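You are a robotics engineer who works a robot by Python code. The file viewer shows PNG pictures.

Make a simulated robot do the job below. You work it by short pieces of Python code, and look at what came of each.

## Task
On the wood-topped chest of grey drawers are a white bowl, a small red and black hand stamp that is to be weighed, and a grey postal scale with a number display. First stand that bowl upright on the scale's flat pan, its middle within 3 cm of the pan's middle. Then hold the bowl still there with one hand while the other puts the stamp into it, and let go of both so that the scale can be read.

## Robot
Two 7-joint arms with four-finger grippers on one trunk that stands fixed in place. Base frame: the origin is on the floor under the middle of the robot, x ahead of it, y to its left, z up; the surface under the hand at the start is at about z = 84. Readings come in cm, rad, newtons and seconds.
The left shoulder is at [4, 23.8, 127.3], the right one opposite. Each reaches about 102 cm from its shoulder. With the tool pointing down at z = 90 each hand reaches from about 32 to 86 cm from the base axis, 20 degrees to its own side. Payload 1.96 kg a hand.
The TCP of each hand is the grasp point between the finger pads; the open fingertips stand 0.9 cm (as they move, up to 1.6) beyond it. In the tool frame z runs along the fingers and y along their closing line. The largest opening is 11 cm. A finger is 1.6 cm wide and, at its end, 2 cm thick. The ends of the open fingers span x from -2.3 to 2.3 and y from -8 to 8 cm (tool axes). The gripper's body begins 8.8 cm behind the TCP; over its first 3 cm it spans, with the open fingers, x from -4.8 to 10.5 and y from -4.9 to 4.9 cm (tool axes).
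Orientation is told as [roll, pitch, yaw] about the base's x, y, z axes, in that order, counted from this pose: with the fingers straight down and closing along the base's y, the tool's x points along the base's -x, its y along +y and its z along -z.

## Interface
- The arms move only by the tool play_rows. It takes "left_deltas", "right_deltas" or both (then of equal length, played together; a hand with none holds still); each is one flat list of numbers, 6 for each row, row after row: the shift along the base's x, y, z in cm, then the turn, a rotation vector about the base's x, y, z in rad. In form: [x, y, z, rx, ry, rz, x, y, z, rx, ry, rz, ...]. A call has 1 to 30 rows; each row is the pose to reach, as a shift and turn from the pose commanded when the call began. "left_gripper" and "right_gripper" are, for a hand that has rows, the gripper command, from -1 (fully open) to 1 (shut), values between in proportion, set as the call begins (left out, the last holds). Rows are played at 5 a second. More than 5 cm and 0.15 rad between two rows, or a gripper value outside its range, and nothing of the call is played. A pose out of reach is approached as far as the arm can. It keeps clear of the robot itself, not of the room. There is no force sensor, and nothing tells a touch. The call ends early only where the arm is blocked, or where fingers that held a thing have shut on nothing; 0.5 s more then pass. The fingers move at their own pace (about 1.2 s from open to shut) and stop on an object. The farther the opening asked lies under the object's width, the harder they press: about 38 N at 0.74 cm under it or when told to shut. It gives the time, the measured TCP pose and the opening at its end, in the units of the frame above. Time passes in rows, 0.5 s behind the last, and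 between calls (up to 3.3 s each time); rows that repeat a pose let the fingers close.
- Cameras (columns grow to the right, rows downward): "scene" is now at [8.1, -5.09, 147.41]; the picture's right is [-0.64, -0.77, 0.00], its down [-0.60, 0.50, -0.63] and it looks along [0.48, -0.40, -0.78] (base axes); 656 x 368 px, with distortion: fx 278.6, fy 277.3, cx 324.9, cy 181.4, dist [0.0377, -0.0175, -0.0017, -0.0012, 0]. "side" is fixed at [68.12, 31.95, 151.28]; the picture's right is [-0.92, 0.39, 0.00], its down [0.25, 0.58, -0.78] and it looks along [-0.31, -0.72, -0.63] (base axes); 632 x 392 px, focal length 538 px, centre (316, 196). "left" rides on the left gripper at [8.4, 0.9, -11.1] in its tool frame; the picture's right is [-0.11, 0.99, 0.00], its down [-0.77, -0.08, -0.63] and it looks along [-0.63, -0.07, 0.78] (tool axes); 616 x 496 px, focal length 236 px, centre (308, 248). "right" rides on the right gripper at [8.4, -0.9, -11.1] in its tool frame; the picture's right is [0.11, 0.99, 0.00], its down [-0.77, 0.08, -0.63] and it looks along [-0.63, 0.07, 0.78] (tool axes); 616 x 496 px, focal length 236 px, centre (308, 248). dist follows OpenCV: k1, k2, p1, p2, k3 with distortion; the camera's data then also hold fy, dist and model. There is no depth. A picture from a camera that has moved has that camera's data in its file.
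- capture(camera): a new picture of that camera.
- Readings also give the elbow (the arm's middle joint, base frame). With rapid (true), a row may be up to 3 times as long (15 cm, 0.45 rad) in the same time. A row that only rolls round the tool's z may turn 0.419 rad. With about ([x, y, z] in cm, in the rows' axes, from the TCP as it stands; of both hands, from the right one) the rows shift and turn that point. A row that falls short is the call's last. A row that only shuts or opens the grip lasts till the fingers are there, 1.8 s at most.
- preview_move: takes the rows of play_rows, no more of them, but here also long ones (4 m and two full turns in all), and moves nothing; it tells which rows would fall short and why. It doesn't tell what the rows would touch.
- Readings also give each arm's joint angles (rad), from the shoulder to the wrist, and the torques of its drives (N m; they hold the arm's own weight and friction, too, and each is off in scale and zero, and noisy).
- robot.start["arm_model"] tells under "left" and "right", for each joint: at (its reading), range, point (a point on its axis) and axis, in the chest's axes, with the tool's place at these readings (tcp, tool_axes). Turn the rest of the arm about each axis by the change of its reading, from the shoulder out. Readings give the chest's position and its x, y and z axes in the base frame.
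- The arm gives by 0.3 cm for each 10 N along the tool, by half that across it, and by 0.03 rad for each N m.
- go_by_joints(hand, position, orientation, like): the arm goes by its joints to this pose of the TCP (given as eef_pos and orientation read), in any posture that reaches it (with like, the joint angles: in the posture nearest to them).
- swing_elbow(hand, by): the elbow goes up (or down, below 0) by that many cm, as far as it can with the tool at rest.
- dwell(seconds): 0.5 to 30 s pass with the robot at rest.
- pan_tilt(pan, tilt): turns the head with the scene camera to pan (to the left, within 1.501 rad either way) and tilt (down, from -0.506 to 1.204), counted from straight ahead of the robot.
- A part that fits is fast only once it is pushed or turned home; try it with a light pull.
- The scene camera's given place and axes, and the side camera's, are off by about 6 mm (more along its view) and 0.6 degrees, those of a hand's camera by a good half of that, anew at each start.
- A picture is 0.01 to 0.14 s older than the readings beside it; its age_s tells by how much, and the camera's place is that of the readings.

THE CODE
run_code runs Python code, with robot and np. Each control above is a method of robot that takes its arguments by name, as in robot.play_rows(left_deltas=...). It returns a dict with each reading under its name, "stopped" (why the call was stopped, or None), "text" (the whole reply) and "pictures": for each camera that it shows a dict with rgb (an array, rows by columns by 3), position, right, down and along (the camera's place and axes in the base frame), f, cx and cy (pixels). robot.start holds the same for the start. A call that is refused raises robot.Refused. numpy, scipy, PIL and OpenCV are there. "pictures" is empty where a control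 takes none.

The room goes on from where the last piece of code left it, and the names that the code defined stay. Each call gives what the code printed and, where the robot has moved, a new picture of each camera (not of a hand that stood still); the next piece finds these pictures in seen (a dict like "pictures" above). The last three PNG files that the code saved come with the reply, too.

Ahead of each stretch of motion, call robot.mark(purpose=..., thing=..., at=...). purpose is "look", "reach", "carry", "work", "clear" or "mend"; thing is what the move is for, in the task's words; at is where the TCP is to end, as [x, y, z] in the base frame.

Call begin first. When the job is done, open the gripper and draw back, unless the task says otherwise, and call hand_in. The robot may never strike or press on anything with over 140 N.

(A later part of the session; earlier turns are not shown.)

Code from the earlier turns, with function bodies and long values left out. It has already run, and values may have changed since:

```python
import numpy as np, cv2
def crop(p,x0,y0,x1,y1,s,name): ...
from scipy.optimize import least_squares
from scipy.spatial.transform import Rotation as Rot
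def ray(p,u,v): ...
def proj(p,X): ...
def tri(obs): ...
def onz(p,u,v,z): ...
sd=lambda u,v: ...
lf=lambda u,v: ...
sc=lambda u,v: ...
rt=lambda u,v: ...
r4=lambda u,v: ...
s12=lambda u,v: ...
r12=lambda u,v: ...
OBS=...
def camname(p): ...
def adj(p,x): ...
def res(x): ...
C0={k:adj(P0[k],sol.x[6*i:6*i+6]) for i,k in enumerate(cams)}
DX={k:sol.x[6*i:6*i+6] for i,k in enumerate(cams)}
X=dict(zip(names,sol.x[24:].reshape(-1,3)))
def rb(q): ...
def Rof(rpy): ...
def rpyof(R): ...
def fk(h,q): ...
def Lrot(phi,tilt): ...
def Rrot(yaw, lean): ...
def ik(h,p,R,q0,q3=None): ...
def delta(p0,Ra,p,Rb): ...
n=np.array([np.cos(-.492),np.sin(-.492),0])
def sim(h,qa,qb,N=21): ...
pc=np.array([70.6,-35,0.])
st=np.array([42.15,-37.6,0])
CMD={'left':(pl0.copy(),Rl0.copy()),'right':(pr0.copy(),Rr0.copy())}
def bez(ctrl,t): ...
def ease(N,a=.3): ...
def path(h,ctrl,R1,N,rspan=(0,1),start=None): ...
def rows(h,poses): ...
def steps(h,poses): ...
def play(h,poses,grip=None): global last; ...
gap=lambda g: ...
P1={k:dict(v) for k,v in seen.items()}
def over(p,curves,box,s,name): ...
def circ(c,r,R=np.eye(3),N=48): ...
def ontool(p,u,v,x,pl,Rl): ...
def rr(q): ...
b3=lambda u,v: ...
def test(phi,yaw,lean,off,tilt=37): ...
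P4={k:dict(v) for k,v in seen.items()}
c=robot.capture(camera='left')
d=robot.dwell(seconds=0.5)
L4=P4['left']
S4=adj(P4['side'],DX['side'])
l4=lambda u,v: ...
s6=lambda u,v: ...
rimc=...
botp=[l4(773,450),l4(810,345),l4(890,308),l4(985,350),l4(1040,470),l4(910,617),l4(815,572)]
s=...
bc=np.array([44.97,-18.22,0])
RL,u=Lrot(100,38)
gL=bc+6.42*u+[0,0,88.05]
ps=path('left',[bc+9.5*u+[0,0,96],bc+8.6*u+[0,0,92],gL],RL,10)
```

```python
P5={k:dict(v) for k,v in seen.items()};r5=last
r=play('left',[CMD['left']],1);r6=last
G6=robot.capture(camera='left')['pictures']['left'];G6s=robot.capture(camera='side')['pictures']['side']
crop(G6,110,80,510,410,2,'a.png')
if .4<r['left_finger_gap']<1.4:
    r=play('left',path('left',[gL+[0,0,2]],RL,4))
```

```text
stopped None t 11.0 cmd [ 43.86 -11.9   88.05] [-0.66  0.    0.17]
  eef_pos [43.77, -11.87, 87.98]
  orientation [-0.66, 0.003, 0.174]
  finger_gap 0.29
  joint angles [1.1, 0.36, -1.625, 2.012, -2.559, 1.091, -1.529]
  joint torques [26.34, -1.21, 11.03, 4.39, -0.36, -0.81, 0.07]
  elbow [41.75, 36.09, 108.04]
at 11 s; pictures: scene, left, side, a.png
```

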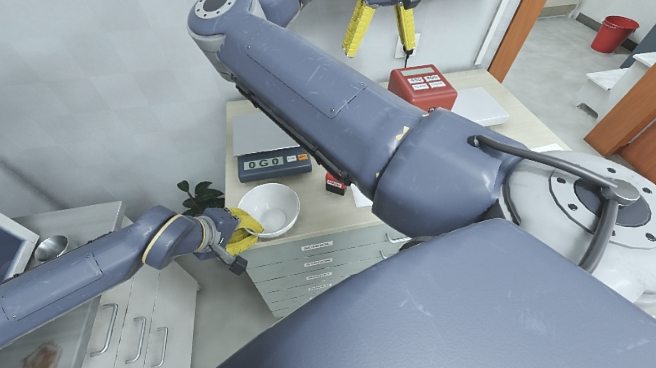

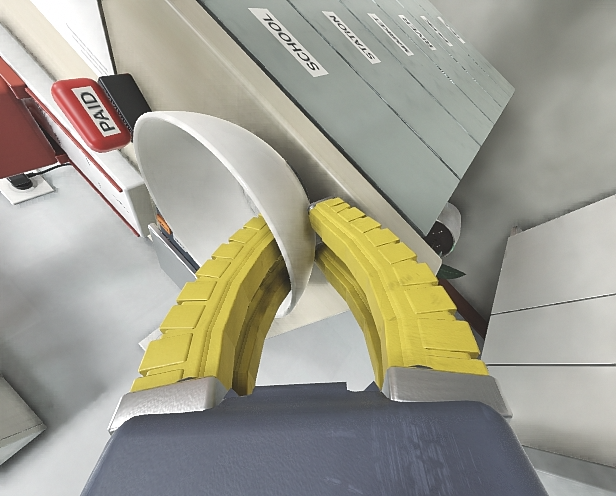

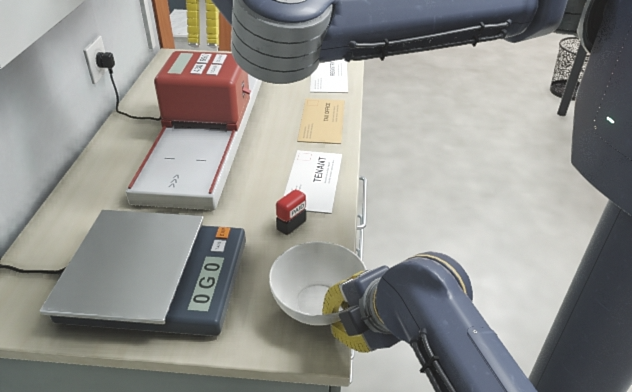

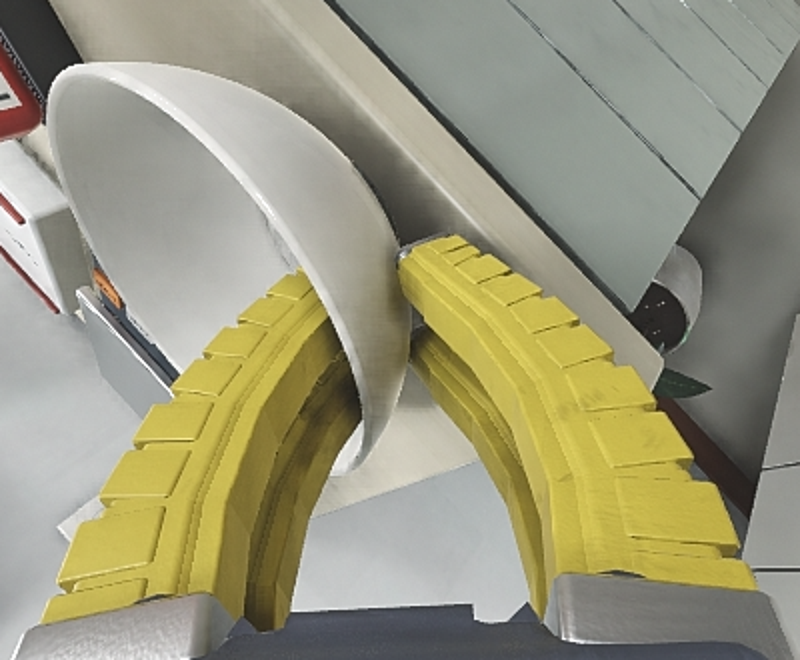

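```python
P6={k:dict(v) for k,v in seen.items()}
shift=pc-bc;dirn=shift/np.linalg.norm(shift);pL=gL+shift+[0,0,4.77]
robot.mark(purpose='carry',thing='white bowl',at=[float(x) for x in pL])
r=play('left',path('left',[gL+[0,0,2]],RL,4))
```

```text
stopped None t 12.1 cmd [ 43.86 -11.9   90.05] [-0.66  0.    0.17]
  eef_pos [43.88, -11.99, 89.98]
  orientation [-0.658, 0.0, 0.174]
  finger_gap 0.36
  joint angles [1.131, 0.358, -1.613, 2.04, -2.55, 1.124, -1.517]
  joint torques [27.23, -2.26, 12.51, 5.6, -0.31, -1.33, 0.04]
  elbow [42.51, 36.33, 109.04]
at 12 s; pictures: scene, left, side
```

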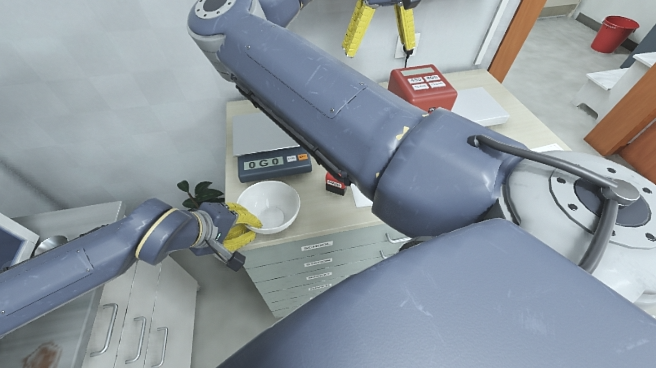

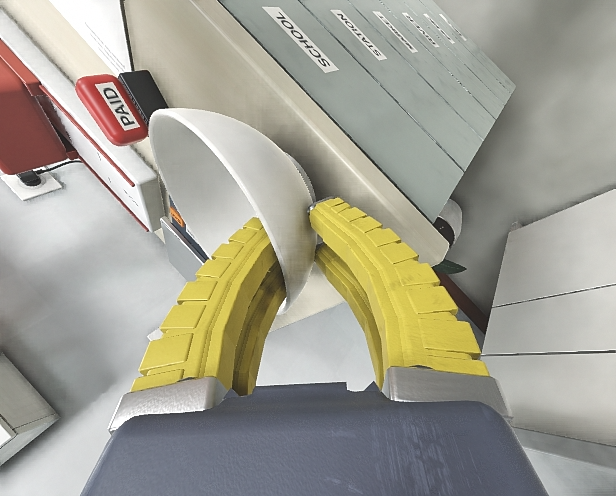

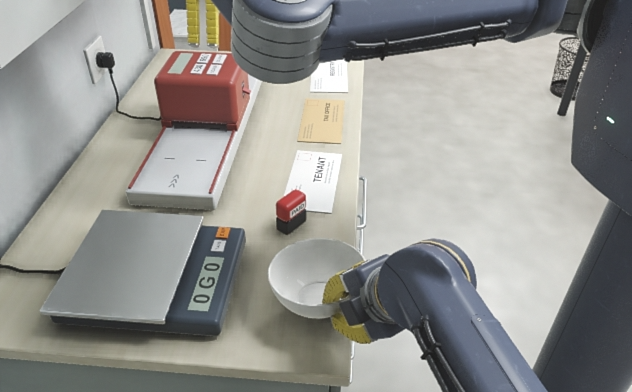

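```python
P7={k:dict(v) for k,v in seen.items()};r7=last
crop(P7['left'],120,90,340,330,5,'a.png');crop(P7['side'],255,225,385,335,8,'b.png');crop(P5['left'],120,90,340,330,5,'c.png')
```

```text
at 12 s; pictures: a.png, b.png, c.png
```

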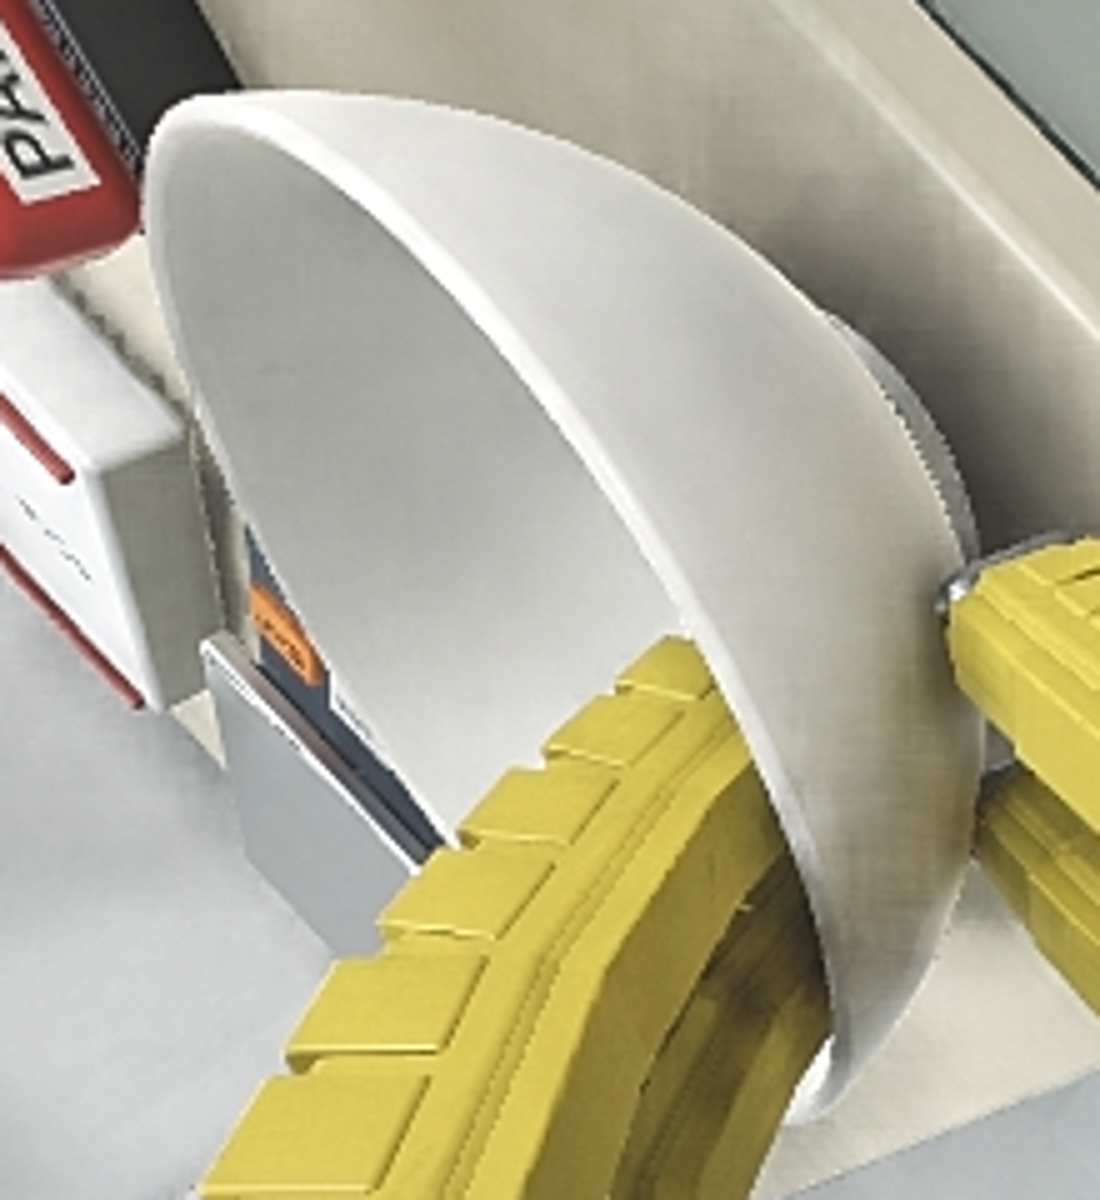

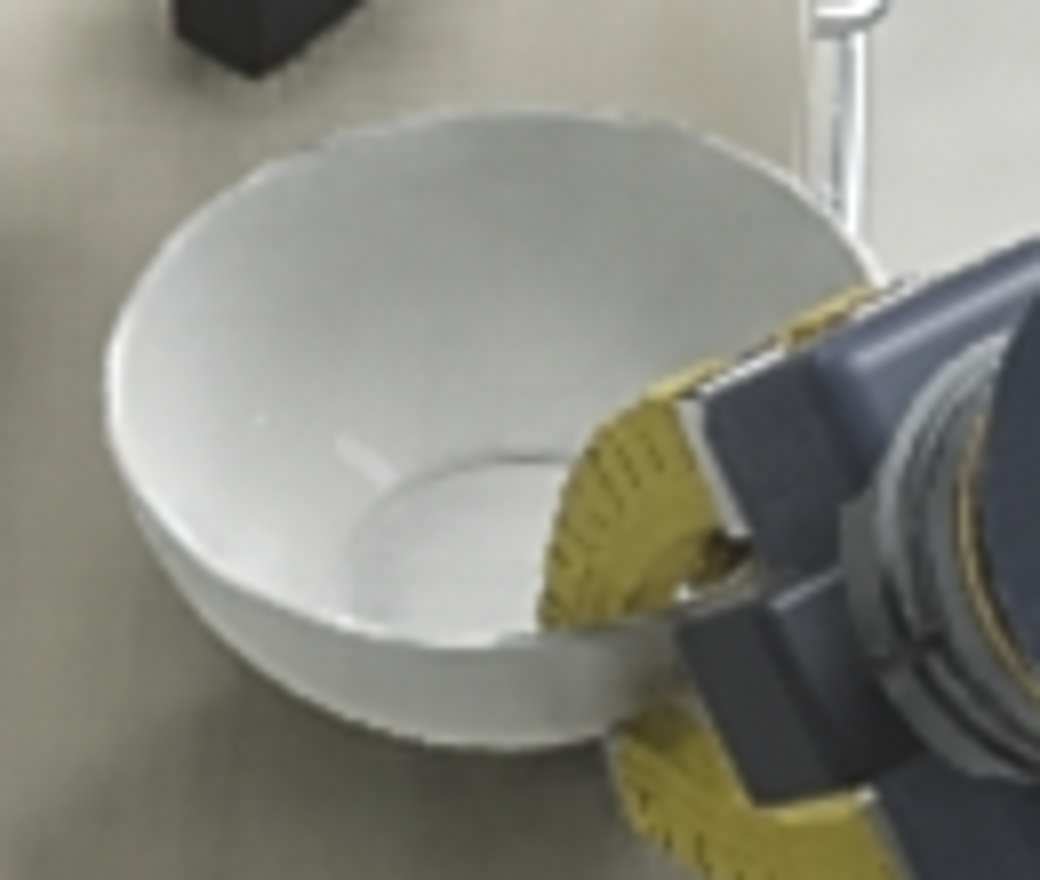

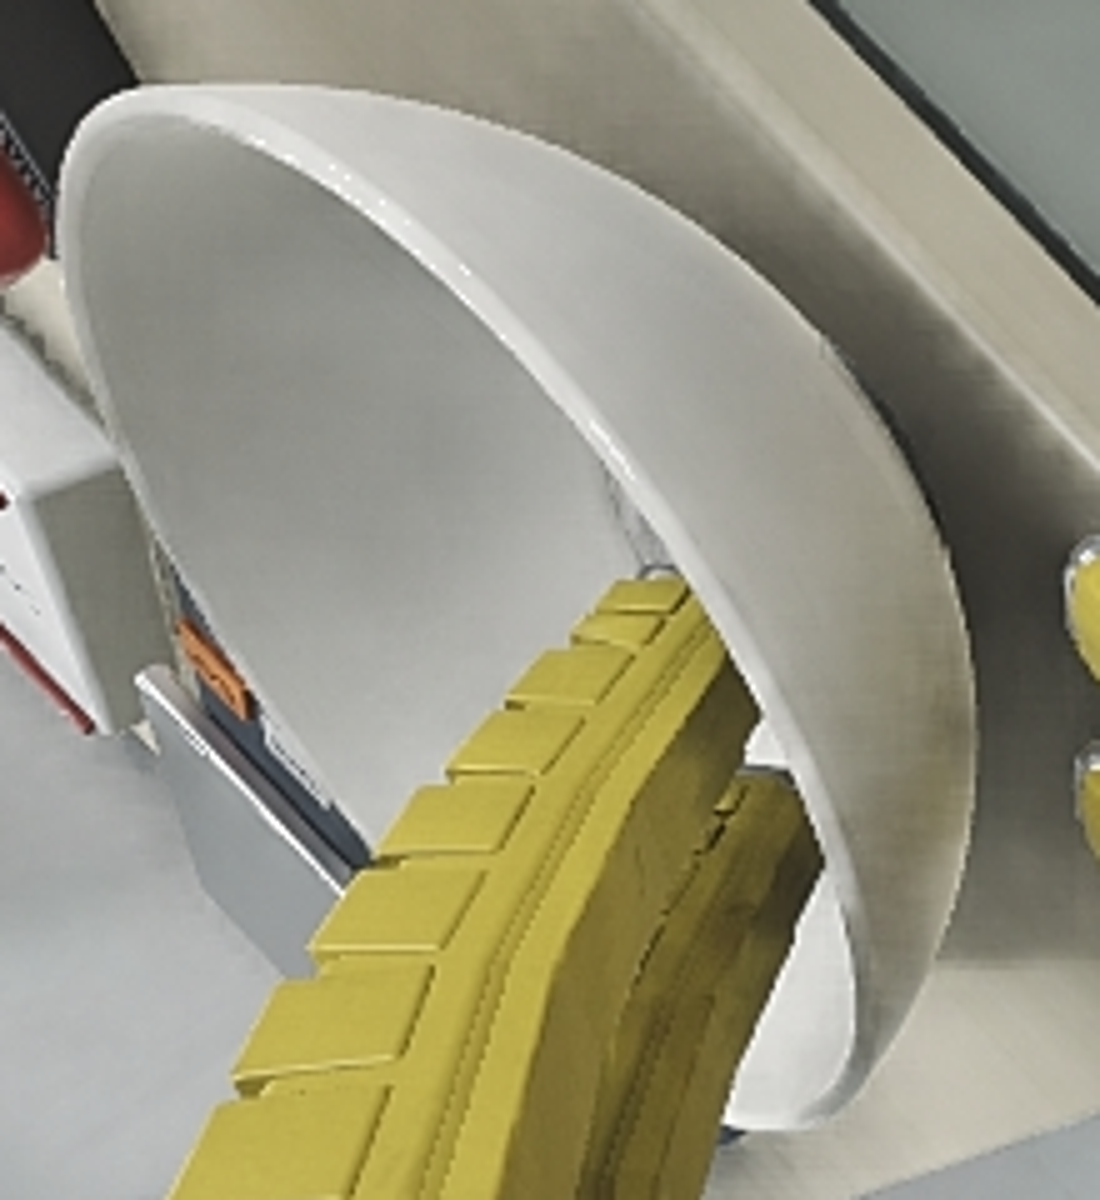

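```python
def fitrim(obs,c0,rad=7.25):
    def f(q):
        R=Rot.from_rotvec([q[3],q[4],0]).as_matrix();C=circ(q[:3],rad,R,720);out=[];cache={}
        for p,uu,vv in obs:
            if id(p) not in cache:cache[id(p)]=proj(p,C)
            U=cache[id(p)];dd=U-[uu,vv];i=np.argmin((dd**2).sum(1));t=U[(i+1)%720]-U[i-1];t/=np.linalg.norm(t)
            out.append(dd[i,0]*t[1]-dd[i,1]*t[0])
        return out
    s=least_squares(f,list(c0)+[0,0],diff_step=1e-4,x_scale=[1,1,1,.1,.1]);nrm=Rot.from_rotvec([s.x[3],s.x[4],0]).apply([0,0,1])
    tl=np.arccos(nrm[2]);foot=s.x[:3]-6.72*nrm
    print('rim',s.x[:3],'droop',np.degrees(-nrm@u).round(1),'side',np.degrees(nrm@np.cross([0,0,1],u)).round(1),'foot',foot,'low',(foot[2]-3.5*np.sin(tl)).round(2),'rms',np.std(s.fun).round(2))
    return s.x[:3],nrm
def mk(p,x0,y0,s,pts): return [(p,x0+a/s-.5,y0+b/s-.5) for a,b in pts]
o5=mk(P5['left'],120,90,5,[(150,100),(250,130),(350,182),(465,270),(560,378),(630,472),(720,610),(800,770),(855,920),(862,1020),(95,135),(73,220),(95,350),(150,510),(270,705),(800,1117)])
fitrim(o5,[45,-18,90.7])
pts7=[(230,110),(310,155),(400,230),(490,335),(580,450),(670,590),(750,740),(815,890),(840,1020),(175,140),(160,220),(185,360),(245,510),(345,680),(450,830),(805,1112)]
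o7=mk(P7['left'],120,90,5,pts7)
fitrim(o7,[45,-18,92])
o7s=mk(adj(P7['side'],DX['side']),255,225,8,[(115,390),(150,510),(240,595),(340,632),(460,648),(620,630),(165,260),(280,165),(480,113),(680,135),(800,200),(865,270)])
c7,n7=fitrim(o7+o7s,[45,-18,92])
```

```text
rim [ 44.96 -18.32  90.62] droop -0.3 side 0.1 foot [ 44.98 -18.35  83.9 ] low 83.88 rms 0.63
rim [ 45.33 -18.44  91.94] droop 6.0 side -0.7 foot [ 45.13 -17.75  85.26] low 84.89 rms 0.67
rim [ 45.32 -18.45  91.94] droop 6.0 side -0.6 foot [ 45.13 -17.77  85.26] low 84.89 rms 0.6
at 12 s; pictures: none, as the robot has not moved
```

```python
def level_target(c,nrm,foot_to):
    ax=np.cross(nrm,[0,0,1]);Rc=Rot.from_rotvec(ax/np.linalg.norm(ax)*np.arccos(nrm[2])).as_matrix()
    p,R=CMD['left'];foot=c-6.72*nrm
    return np.array(foot_to)+Rc@(p-foot),Rc@R
hp,hR=level_target(c7,n7,pc+[0,0,88.76+2.6]);print(hp,rpyof(hR))
p0=CMD['left'][0]
ps=path('left',[p0+[0,0,9],p0+[0,0,9]+5*dirn,hp+[0,0,2]-5*dirn,hp],hR,17,(0,.5));print(steps('left',ps))
ft=CMD['left'][1].T@(c7-6.72*n7-p0)
print(np.array([[(p+R@ft)@n,(p+R@ft)[2]] for p,R in ps]).T)
robot.mark(purpose='carry',thing='white bowl',at=[float(x) for x in hp-[0,0,2.6]])
r=play('left',ps)
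```

```text
[ 69.2  -28.68  95.49] [-0.77 -0.01  0.18]
(np.float64(2.6584022886379204), 0.015853766202370778)
[[48.18 48.27 48.67 49.89 52.11 54.72 57.4  60.09 62.76 65.4  68.03 70.66
  73.23 75.5  77.28 78.4  78.76]
 [85.7  86.94 88.82 90.9  92.39 93.16 93.55 93.71 93.69 93.53 93.29 92.99
  92.63 92.22 91.82 91.49 91.36]]
stopped None t 15.8 cmd [ 69.2  -28.68  95.49] [-0.77 -0.01  0.18]
  eef_pos [69.18, -28.82, 95.54]
  orientation [-0.765, -0.008, 0.176]
  finger_gap 0.36
  joint angles [1.258, -0.148, -1.412, 0.878, -1.841, 0.969, -2.363]
  joint torques [35.84, -4.66, 10.63, 5.01, 0.54, -1.13, 0.04]
  elbow [45.36, 14.12, 114.2]
at 16 s; pictures: scene, left, side
```

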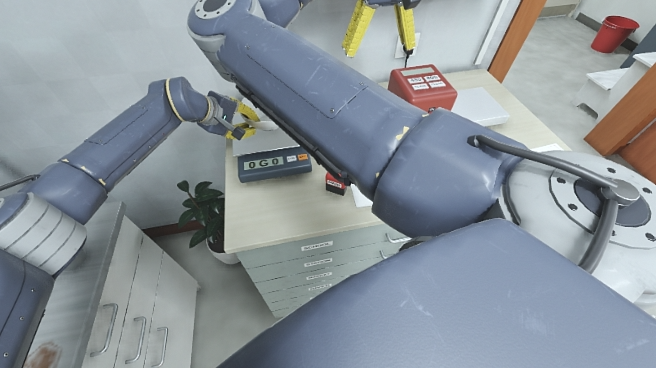

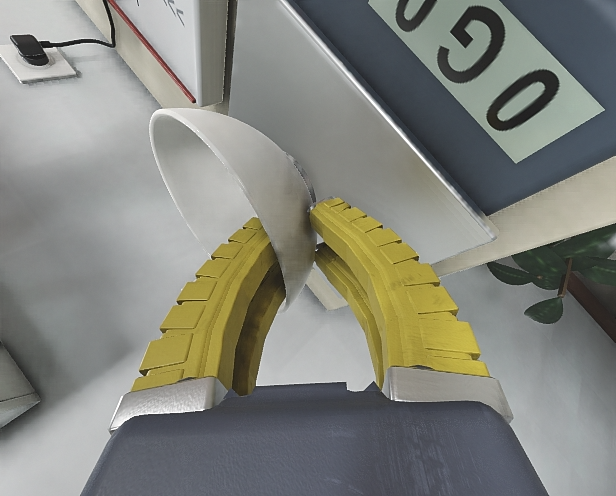

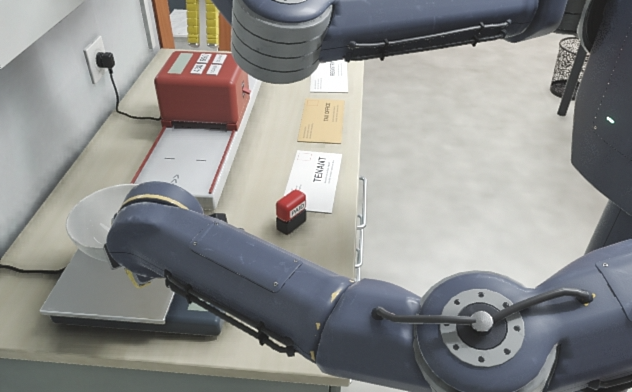

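```python
P8={k:dict(v) for k,v in seen.items()};r8=last
c8,n8=fitrim(mk(P8['left'],120,90,5,pts7),[70.6,-35,98])
edge=np.concatenate([np.linspace(X[a],X[b],25) for a,b in('AB','BC','CD','DA')])
over(P8['left'],[edge,np.array([X[k] for k in('d1','d2','d3','d4')])],(100,0,616,340),3,'a.png')
Rn=Rot.align_vectors([n8],[[0,0,1]])[0].as_matrix()
over(P8['left'],[circ(c8,7.25,Rn,80)],(120,90,340,330),4,'b.png')
over(adj(P8['side'],DX['side']),[circ(c8,7.25,Rn),edge],(30,170,250,340),5,'c.png')
```

```text
rim [ 70.48 -35.04  97.9 ] droop -0.1 side -0.1 foot [ 70.47 -35.05  91.18] low 91.18 rms 0.67
at 16 s; pictures: a.png, b.png, c.png
```

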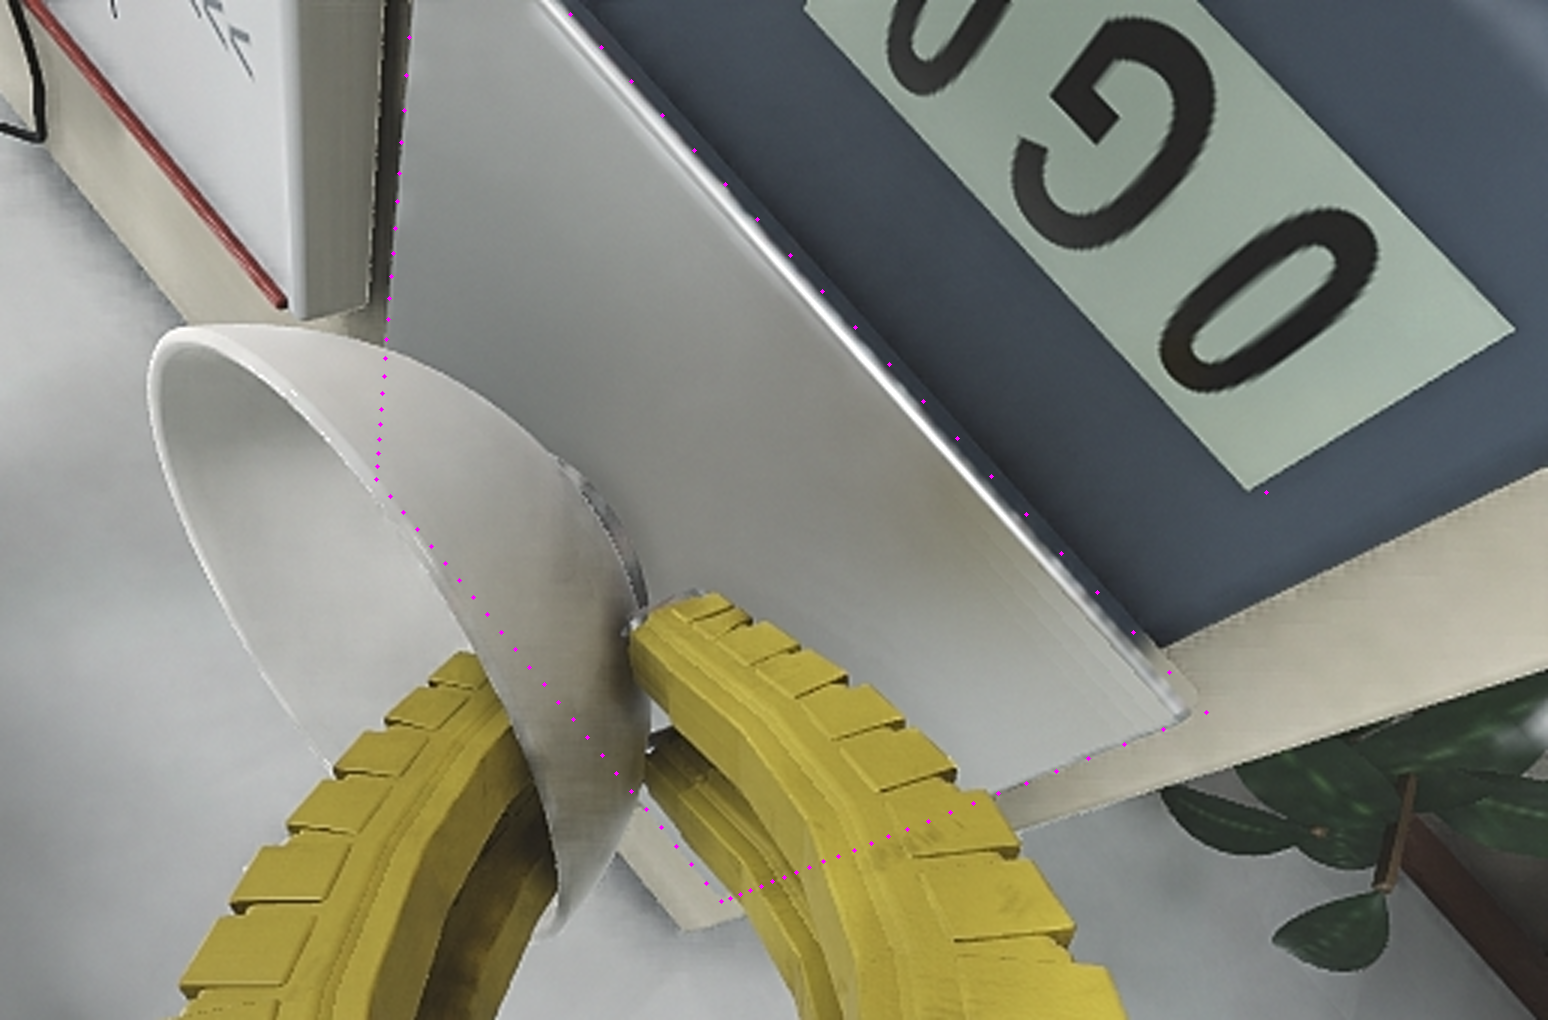

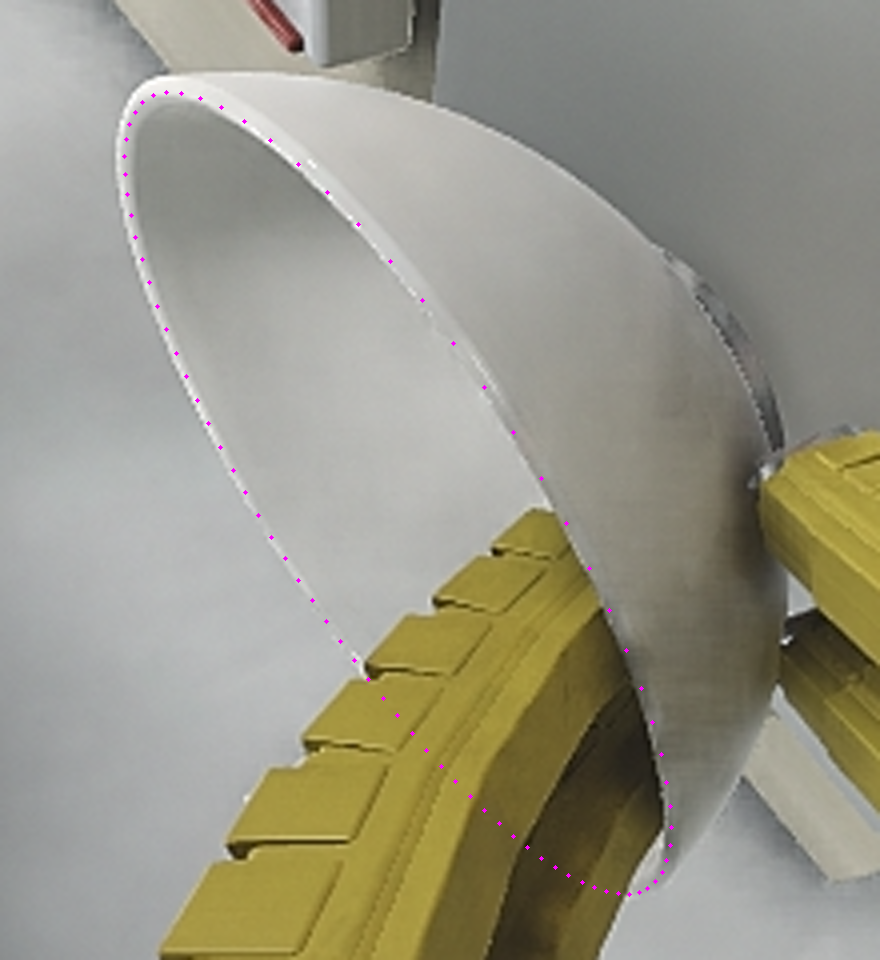

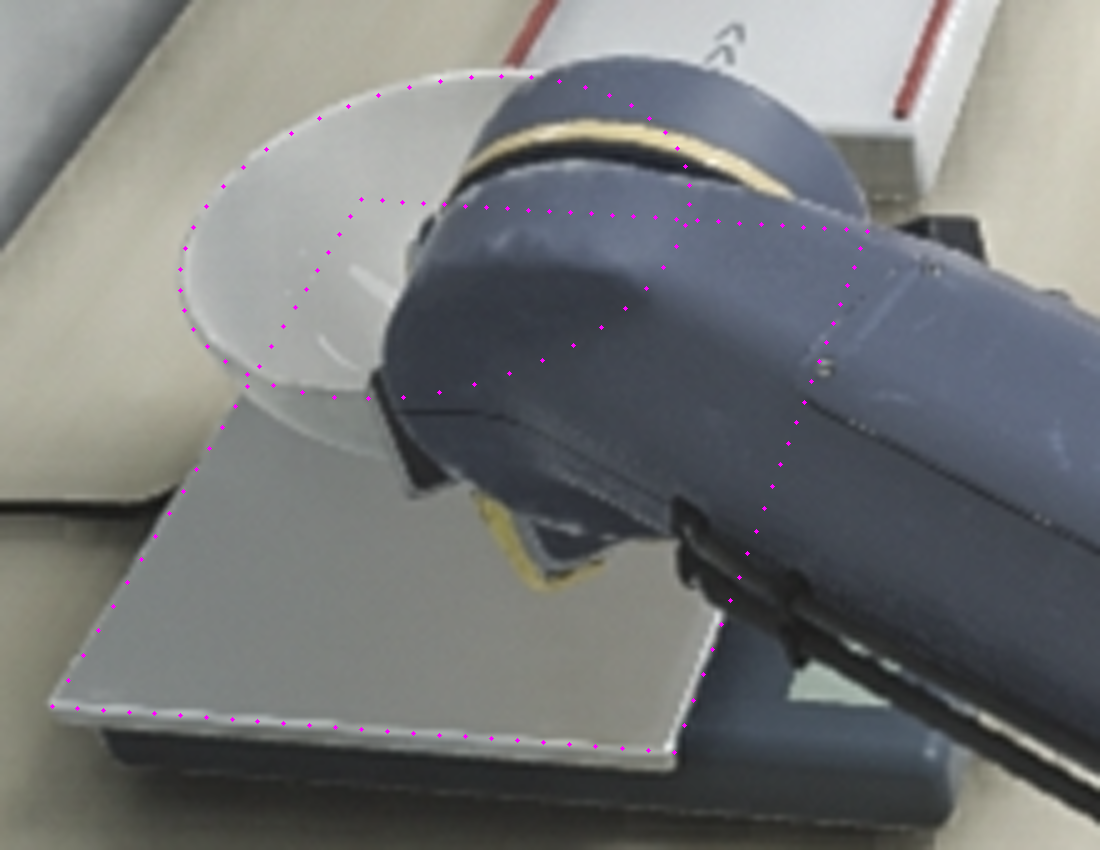

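```python
tp=CMD['left'][0]+[0.1,0,-2.4]
robot.mark(purpose='carry',thing='white bowl',at=[float(x) for x in tp])
r=play('left',path('left',[tp],hR,5))
```

```text
stopped None t 17.1 cmd [ 69.3  -28.68  93.09] [-0.77 -0.01  0.18]
  eef_pos [69.25, -28.67, 93.07]
  orientation [-0.765, -0.008, 0.177]
  finger_gap 0.36
  joint angles [1.227, -0.161, -1.412, 0.833, -1.829, 0.946, -2.409]
  joint torques [35.54, -5.47, 10.35, 5.16, 0.66, -1.04, 0.08]
  elbow [44.69, 13.68, 113.18]
at 17 s; pictures: scene, left, side
```

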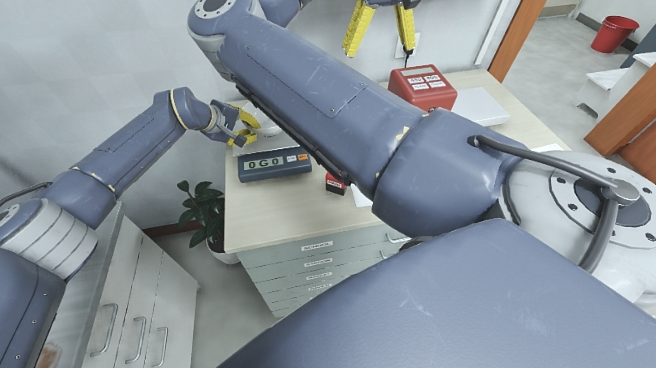

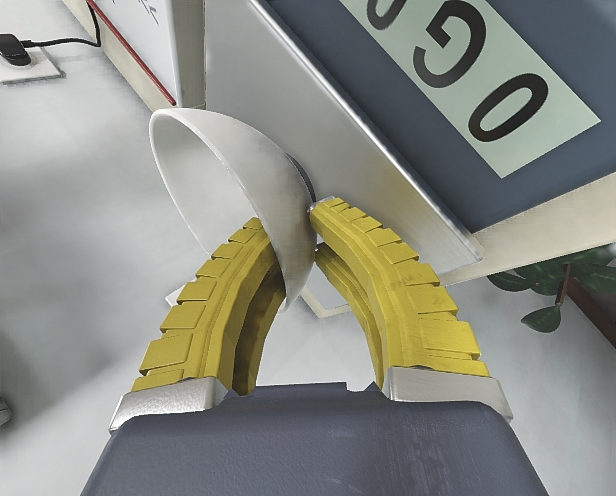

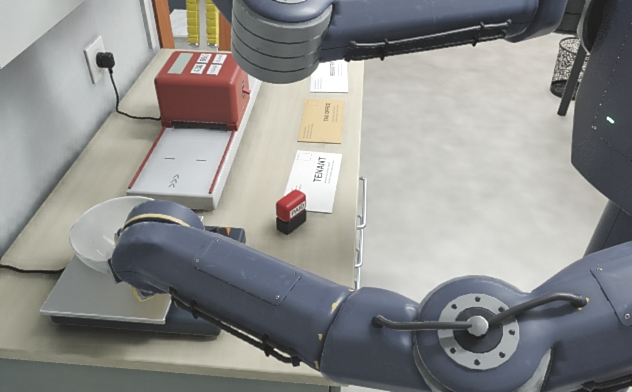

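```python
P9={k:dict(v) for k,v in seen.items()};r9=last
def sub(p,a,b):
    g=cv2.cvtColor(np.ascontiguousarray(p['rgb']).astype(np.uint8),cv2.COLOR_RGB2GRAY)
    c=cv2.cornerSubPix(g,np.array([[[a,b]]],np.float32),(5,5),(-1,-1),(3,40,.01))[0,0];return (p,c[0],c[1])
for nm,a,b in(('d4',(516,163),(501,178)),('d3',(604,110),(600,121))):
    o=[sub(P8['left'],*a),sub(P9['left'],*b)]
    print(nm,[x[1:] for x in o],tri(o),tri(o+[OBS[nm][1]]),X[nm])
c9,n9=fitrim(mk(P9['left'],120,90,5,pts7),[70.6,-35,95.5])
crop(P9['left'],230,100,370,240,8,'a.png')
over(P9['left'],[edge,circ(c9-[0,0,6.65],3.5)],(140,0,520,330),3,'b.png')
```

```text
d4 [(np.float32(515.41766), np.float32(163.3822)), (np.float32(501.30826), np.float32(178.349))] (array([ 64.52, -22.18,  87.97]), [0.03, 0.03]) (array([ 64.75, -22.22,  87.23]), [0.08, 0.07, 0.13]) [ 64.43 -21.93  88.09]
d3 [(np.float32(604.685), np.float32(109.35851)), (np.float32(600.7228), np.float32(120.441986))] (array([ 62.24, -20.62,  86.35]), [0.03, 0.03]) (array([ 62.09, -20.7 ,  87.04]), [0.05, 0.02, 0.04]) [ 61.8  -20.51  88.  ]
rim [ 70.61 -34.97  95.61] droop -0.2 side -0.2 foot [ 70.6  -35.    88.89] low 88.87 rms 0.67
at 17 s; pictures: a.png, b.png
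```

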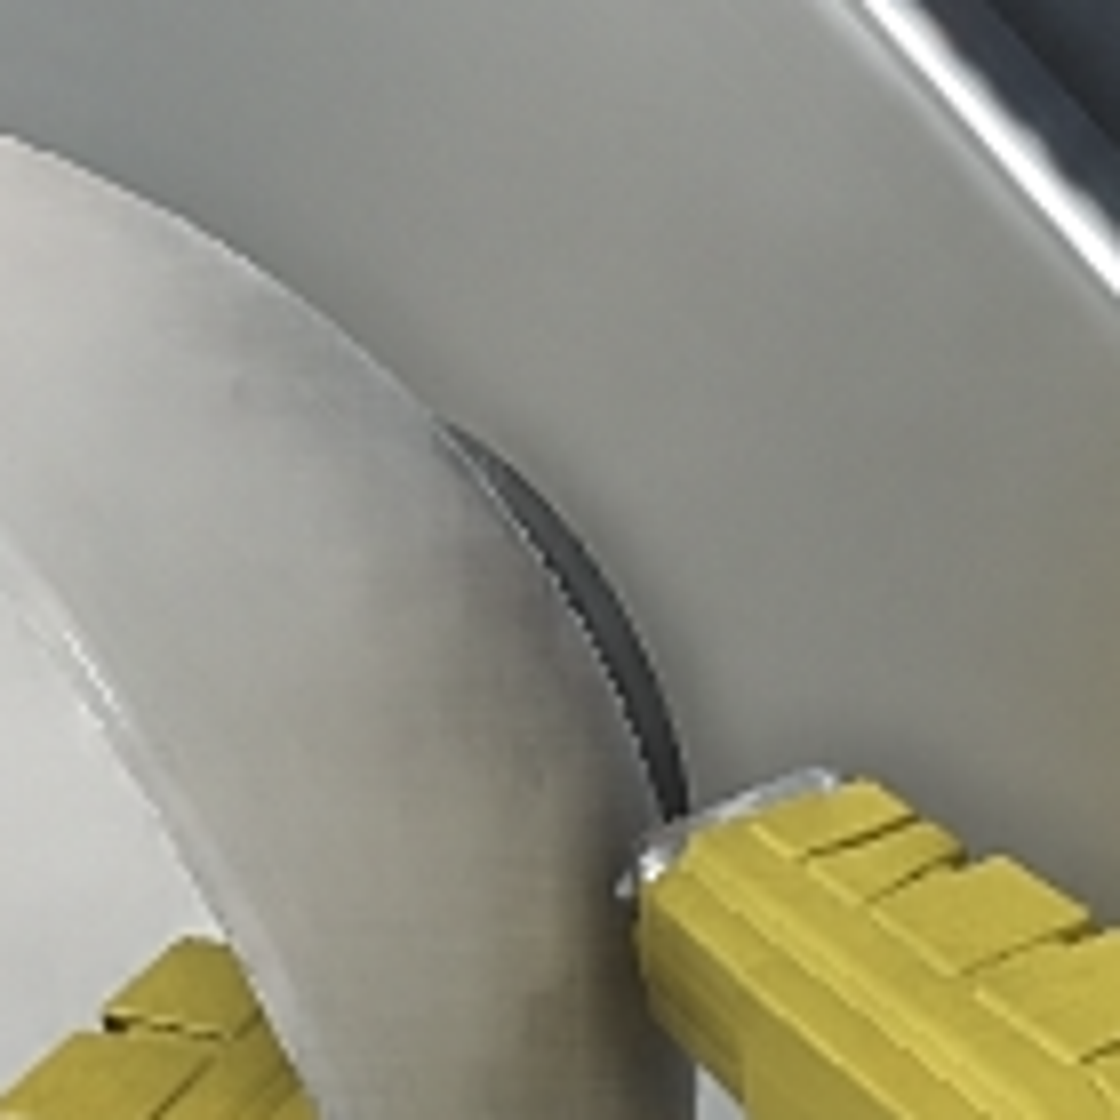

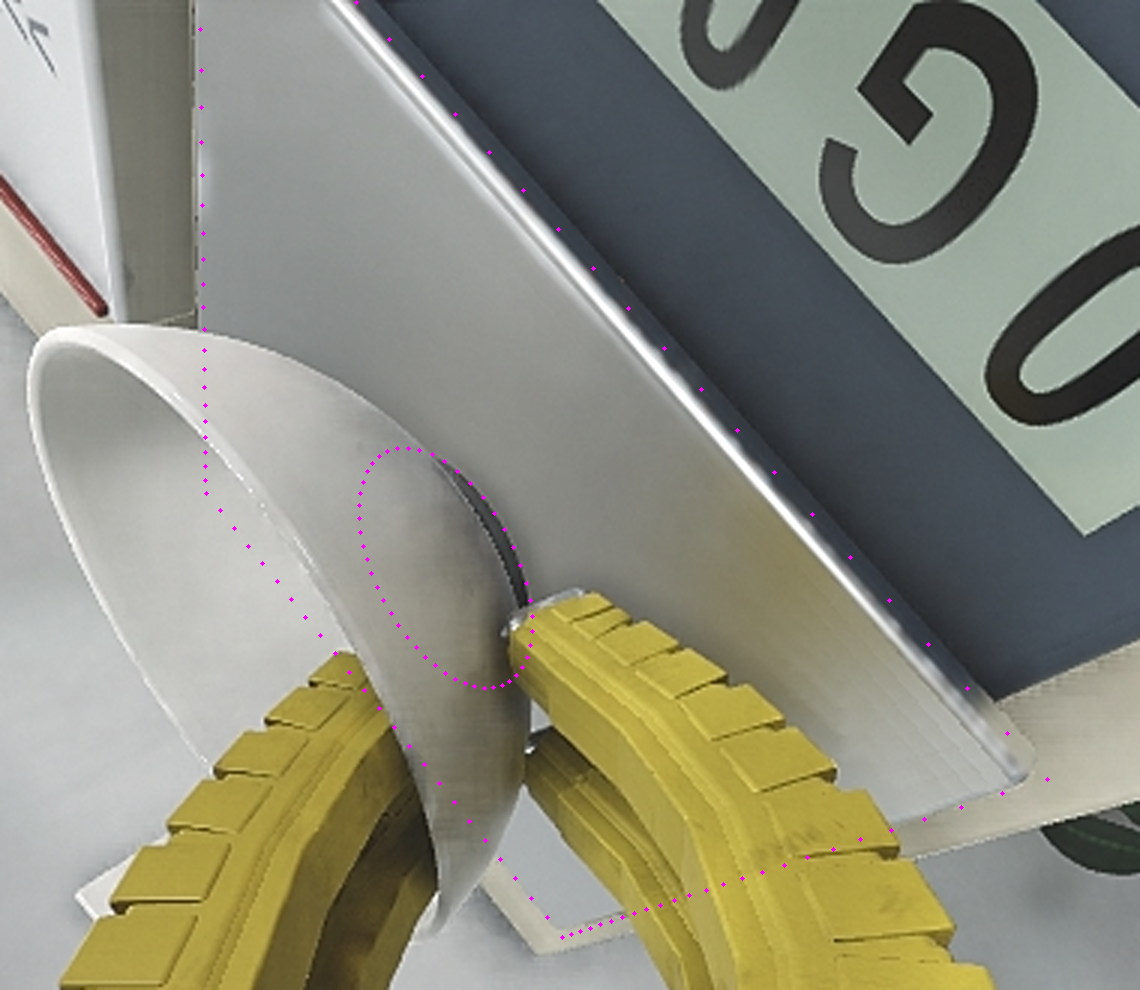

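```python
tp=CMD['left'][0]+[0.05,-.05,-.42]
robot.mark(purpose='carry',thing='white bowl',at=[float(x) for x in tp])
r=play('left',path('left',[tp],hR,2))
```

```text
stopped None t 17.8 cmd [ 69.35 -28.73  92.67] [-0.77 -0.01  0.18]
  eef_pos [69.31, -28.53, 92.94]
  orientation [-0.77, -0.011, 0.175]
  finger_gap 0.46
  joint angles [1.223, -0.159, -1.41, 0.831, -1.826, 0.942, -2.414]
  joint torques [31.86, -5.52, 8.25, 4.04, 0.26, -0.84, 0.06]
  elbow [45.1, 13.67, 113.04]
at 18 s; pictures: scene, side
```

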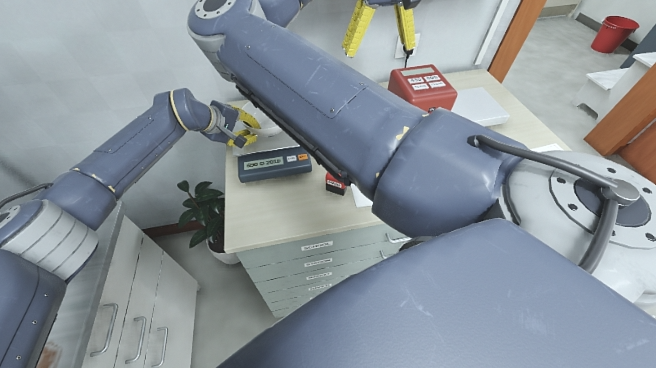

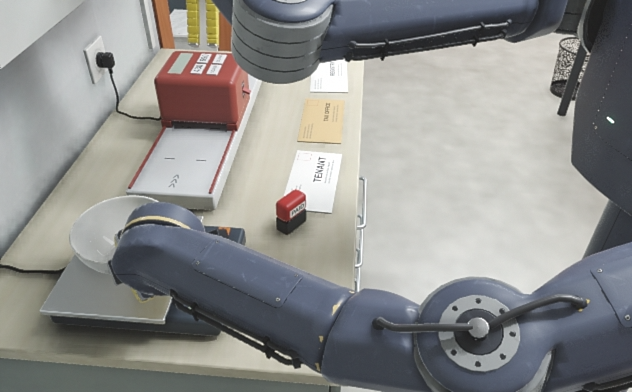

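```python
r10=last
L10=robot.capture(camera='left')['pictures']['left'];crop(L10,100,0,616,340,2,'a.png')
for z in(89,89.5,90,90.5,91):print(z,onz(C0['side'],*s12(435,262)[1:],z))
def box(c,yaw,a,b,zs,k=6):
    e1=np.array([np.cos(np.radians(yaw)),np.sin(np.radians(yaw)),0]);e2=np.cross([0,0,1],e1)
    cs=[np.array([c[0],c[1],0])+i*a/2*e1+j*b/2*e2 for i,j in((1,1),(1,-1),(-1,-1),(-1,1))]
    return np.concatenate([np.linspace(cs[i],cs[(i+1)%4],k)+[0,0,z] for i in range(4) for z in zs])
B=box(st,25,5.2,2.5,[84,86.6,90])
over(P1['left'],[B],(30,60,170,170),7,'b.png');over(C0['side'],[B],(255,175,325,245),10,'c.png')
for yaw in(90,100):
  for lean in(0,8):
    d=pc-.3*u
    Rs=[(st+[0,0,97],Rrot(25,lean)),(st+[0,0,87.5],Rrot(25,lean)),(st+[3,-1,101],Rrot(35,lean)),(d+[0,0,102],Rrot(yaw,lean)),(d+[0,0,93.3],Rrot(yaw,lean)),(d+[0,0,103],Rrot(yaw,lean))]
    print(yaw,lean,robot.preview_move(right_deltas=rows('right',Rs))['text'])
print('left cam',L10['position'])
```

```text
89 [ 41.37 -39.51  89.  ]
89.5 [ 41.58 -38.93  89.5 ]
90 [ 41.8  -38.35  90.  ]
90.5 [ 42.01 -37.77  90.5 ]
91 [ 42.22 -37.19  91.  ]
90 0 every row is in reach
90 8 every row is in reach
100 0 every row is in reach
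100 8 every row is in reach
left cam [ 59.51 -21.78 100.  ]
at 18 s; pictures: scene, side, a.png, b.png, c.png
```

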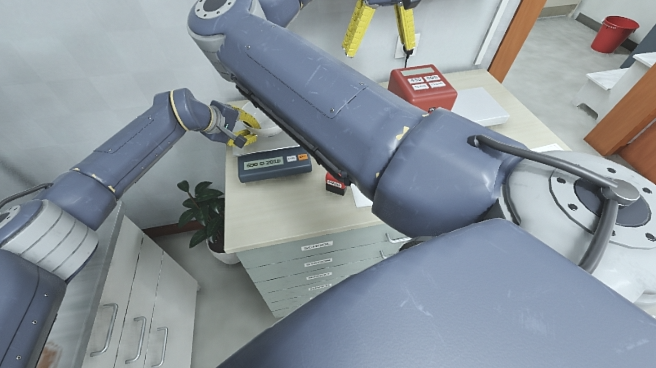

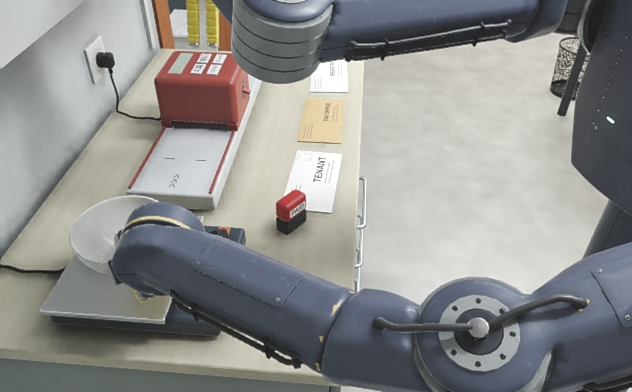

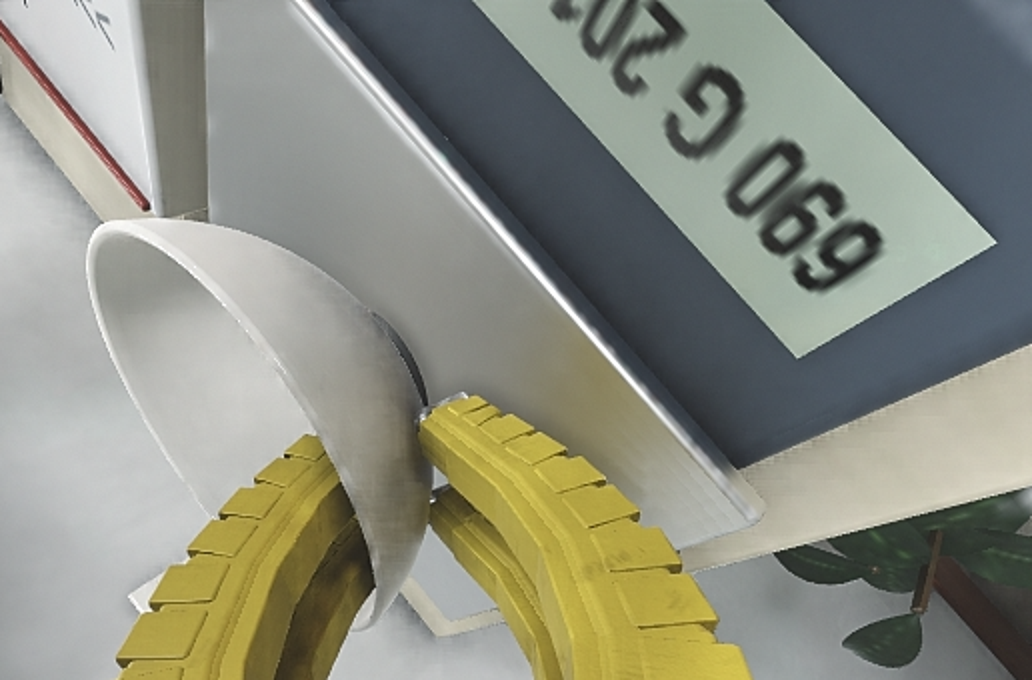

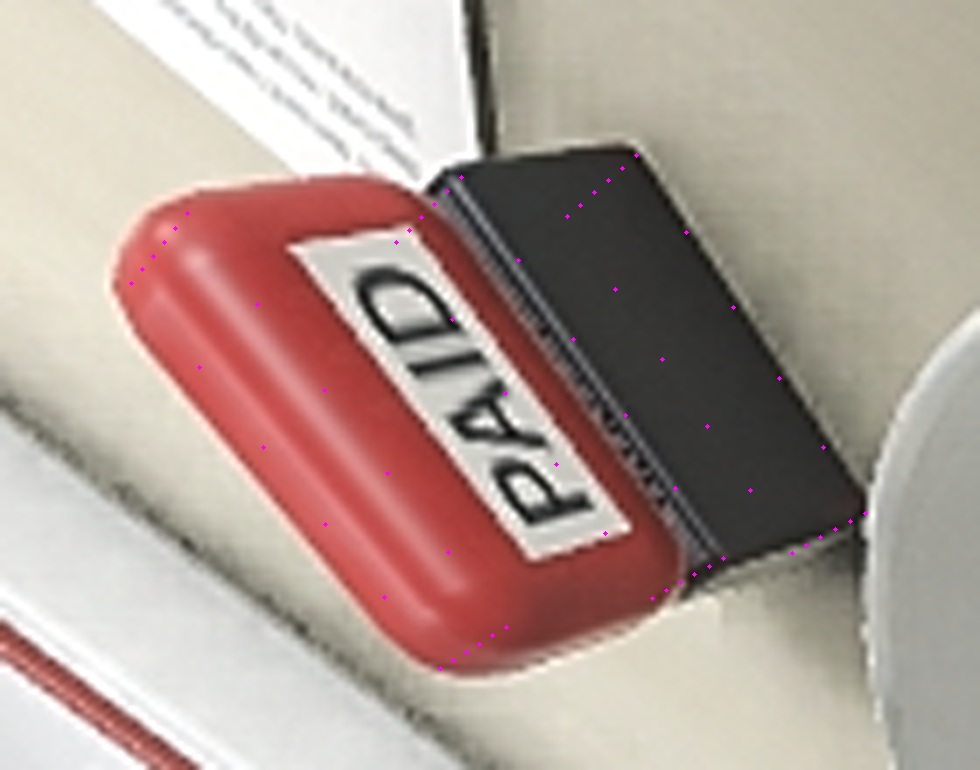

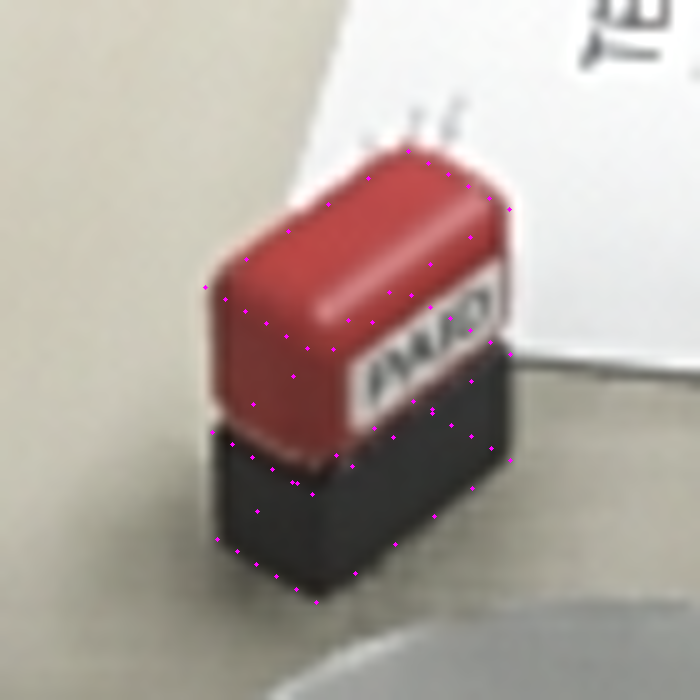

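```python
RR=Rrot(25,0);gR=st+[0,0,88.8]
ps=path('right',[st+[0,0,106],st+[0,0,95]],RR,12,(0,.95));print(steps('right',ps))
robot.mark(purpose='reach',thing='red and black hand stamp',at=[float(x) for x in gR])
r=play('right',ps,gap(5.2));print(r['left_eef_pos'],r['left_finger_gap'])
```

```text
(np.float64(3.1547018959387105), 0.10413836435224211)
stopped None t 22.0 cmd [ 42.15 -37.6   95.  ] [0.   0.   0.44]
  eef_pos [42.32, -37.38, 95.0]
  orientation [-0.001, 0.002, 0.434]
  finger_gap 5.28
  joint angles [1.96, -0.318, 2.367, 2.225, 1.405, 0.96, 0.663]
  joint torques [23.05, 0.31, -6.64, -1.49, -0.11, 0.27, 0.28]
  elbow [44.84, -12.03, 141.4]
[69.32, -28.52, 92.91] 0.46
at 22 s; pictures: scene, right, side
```

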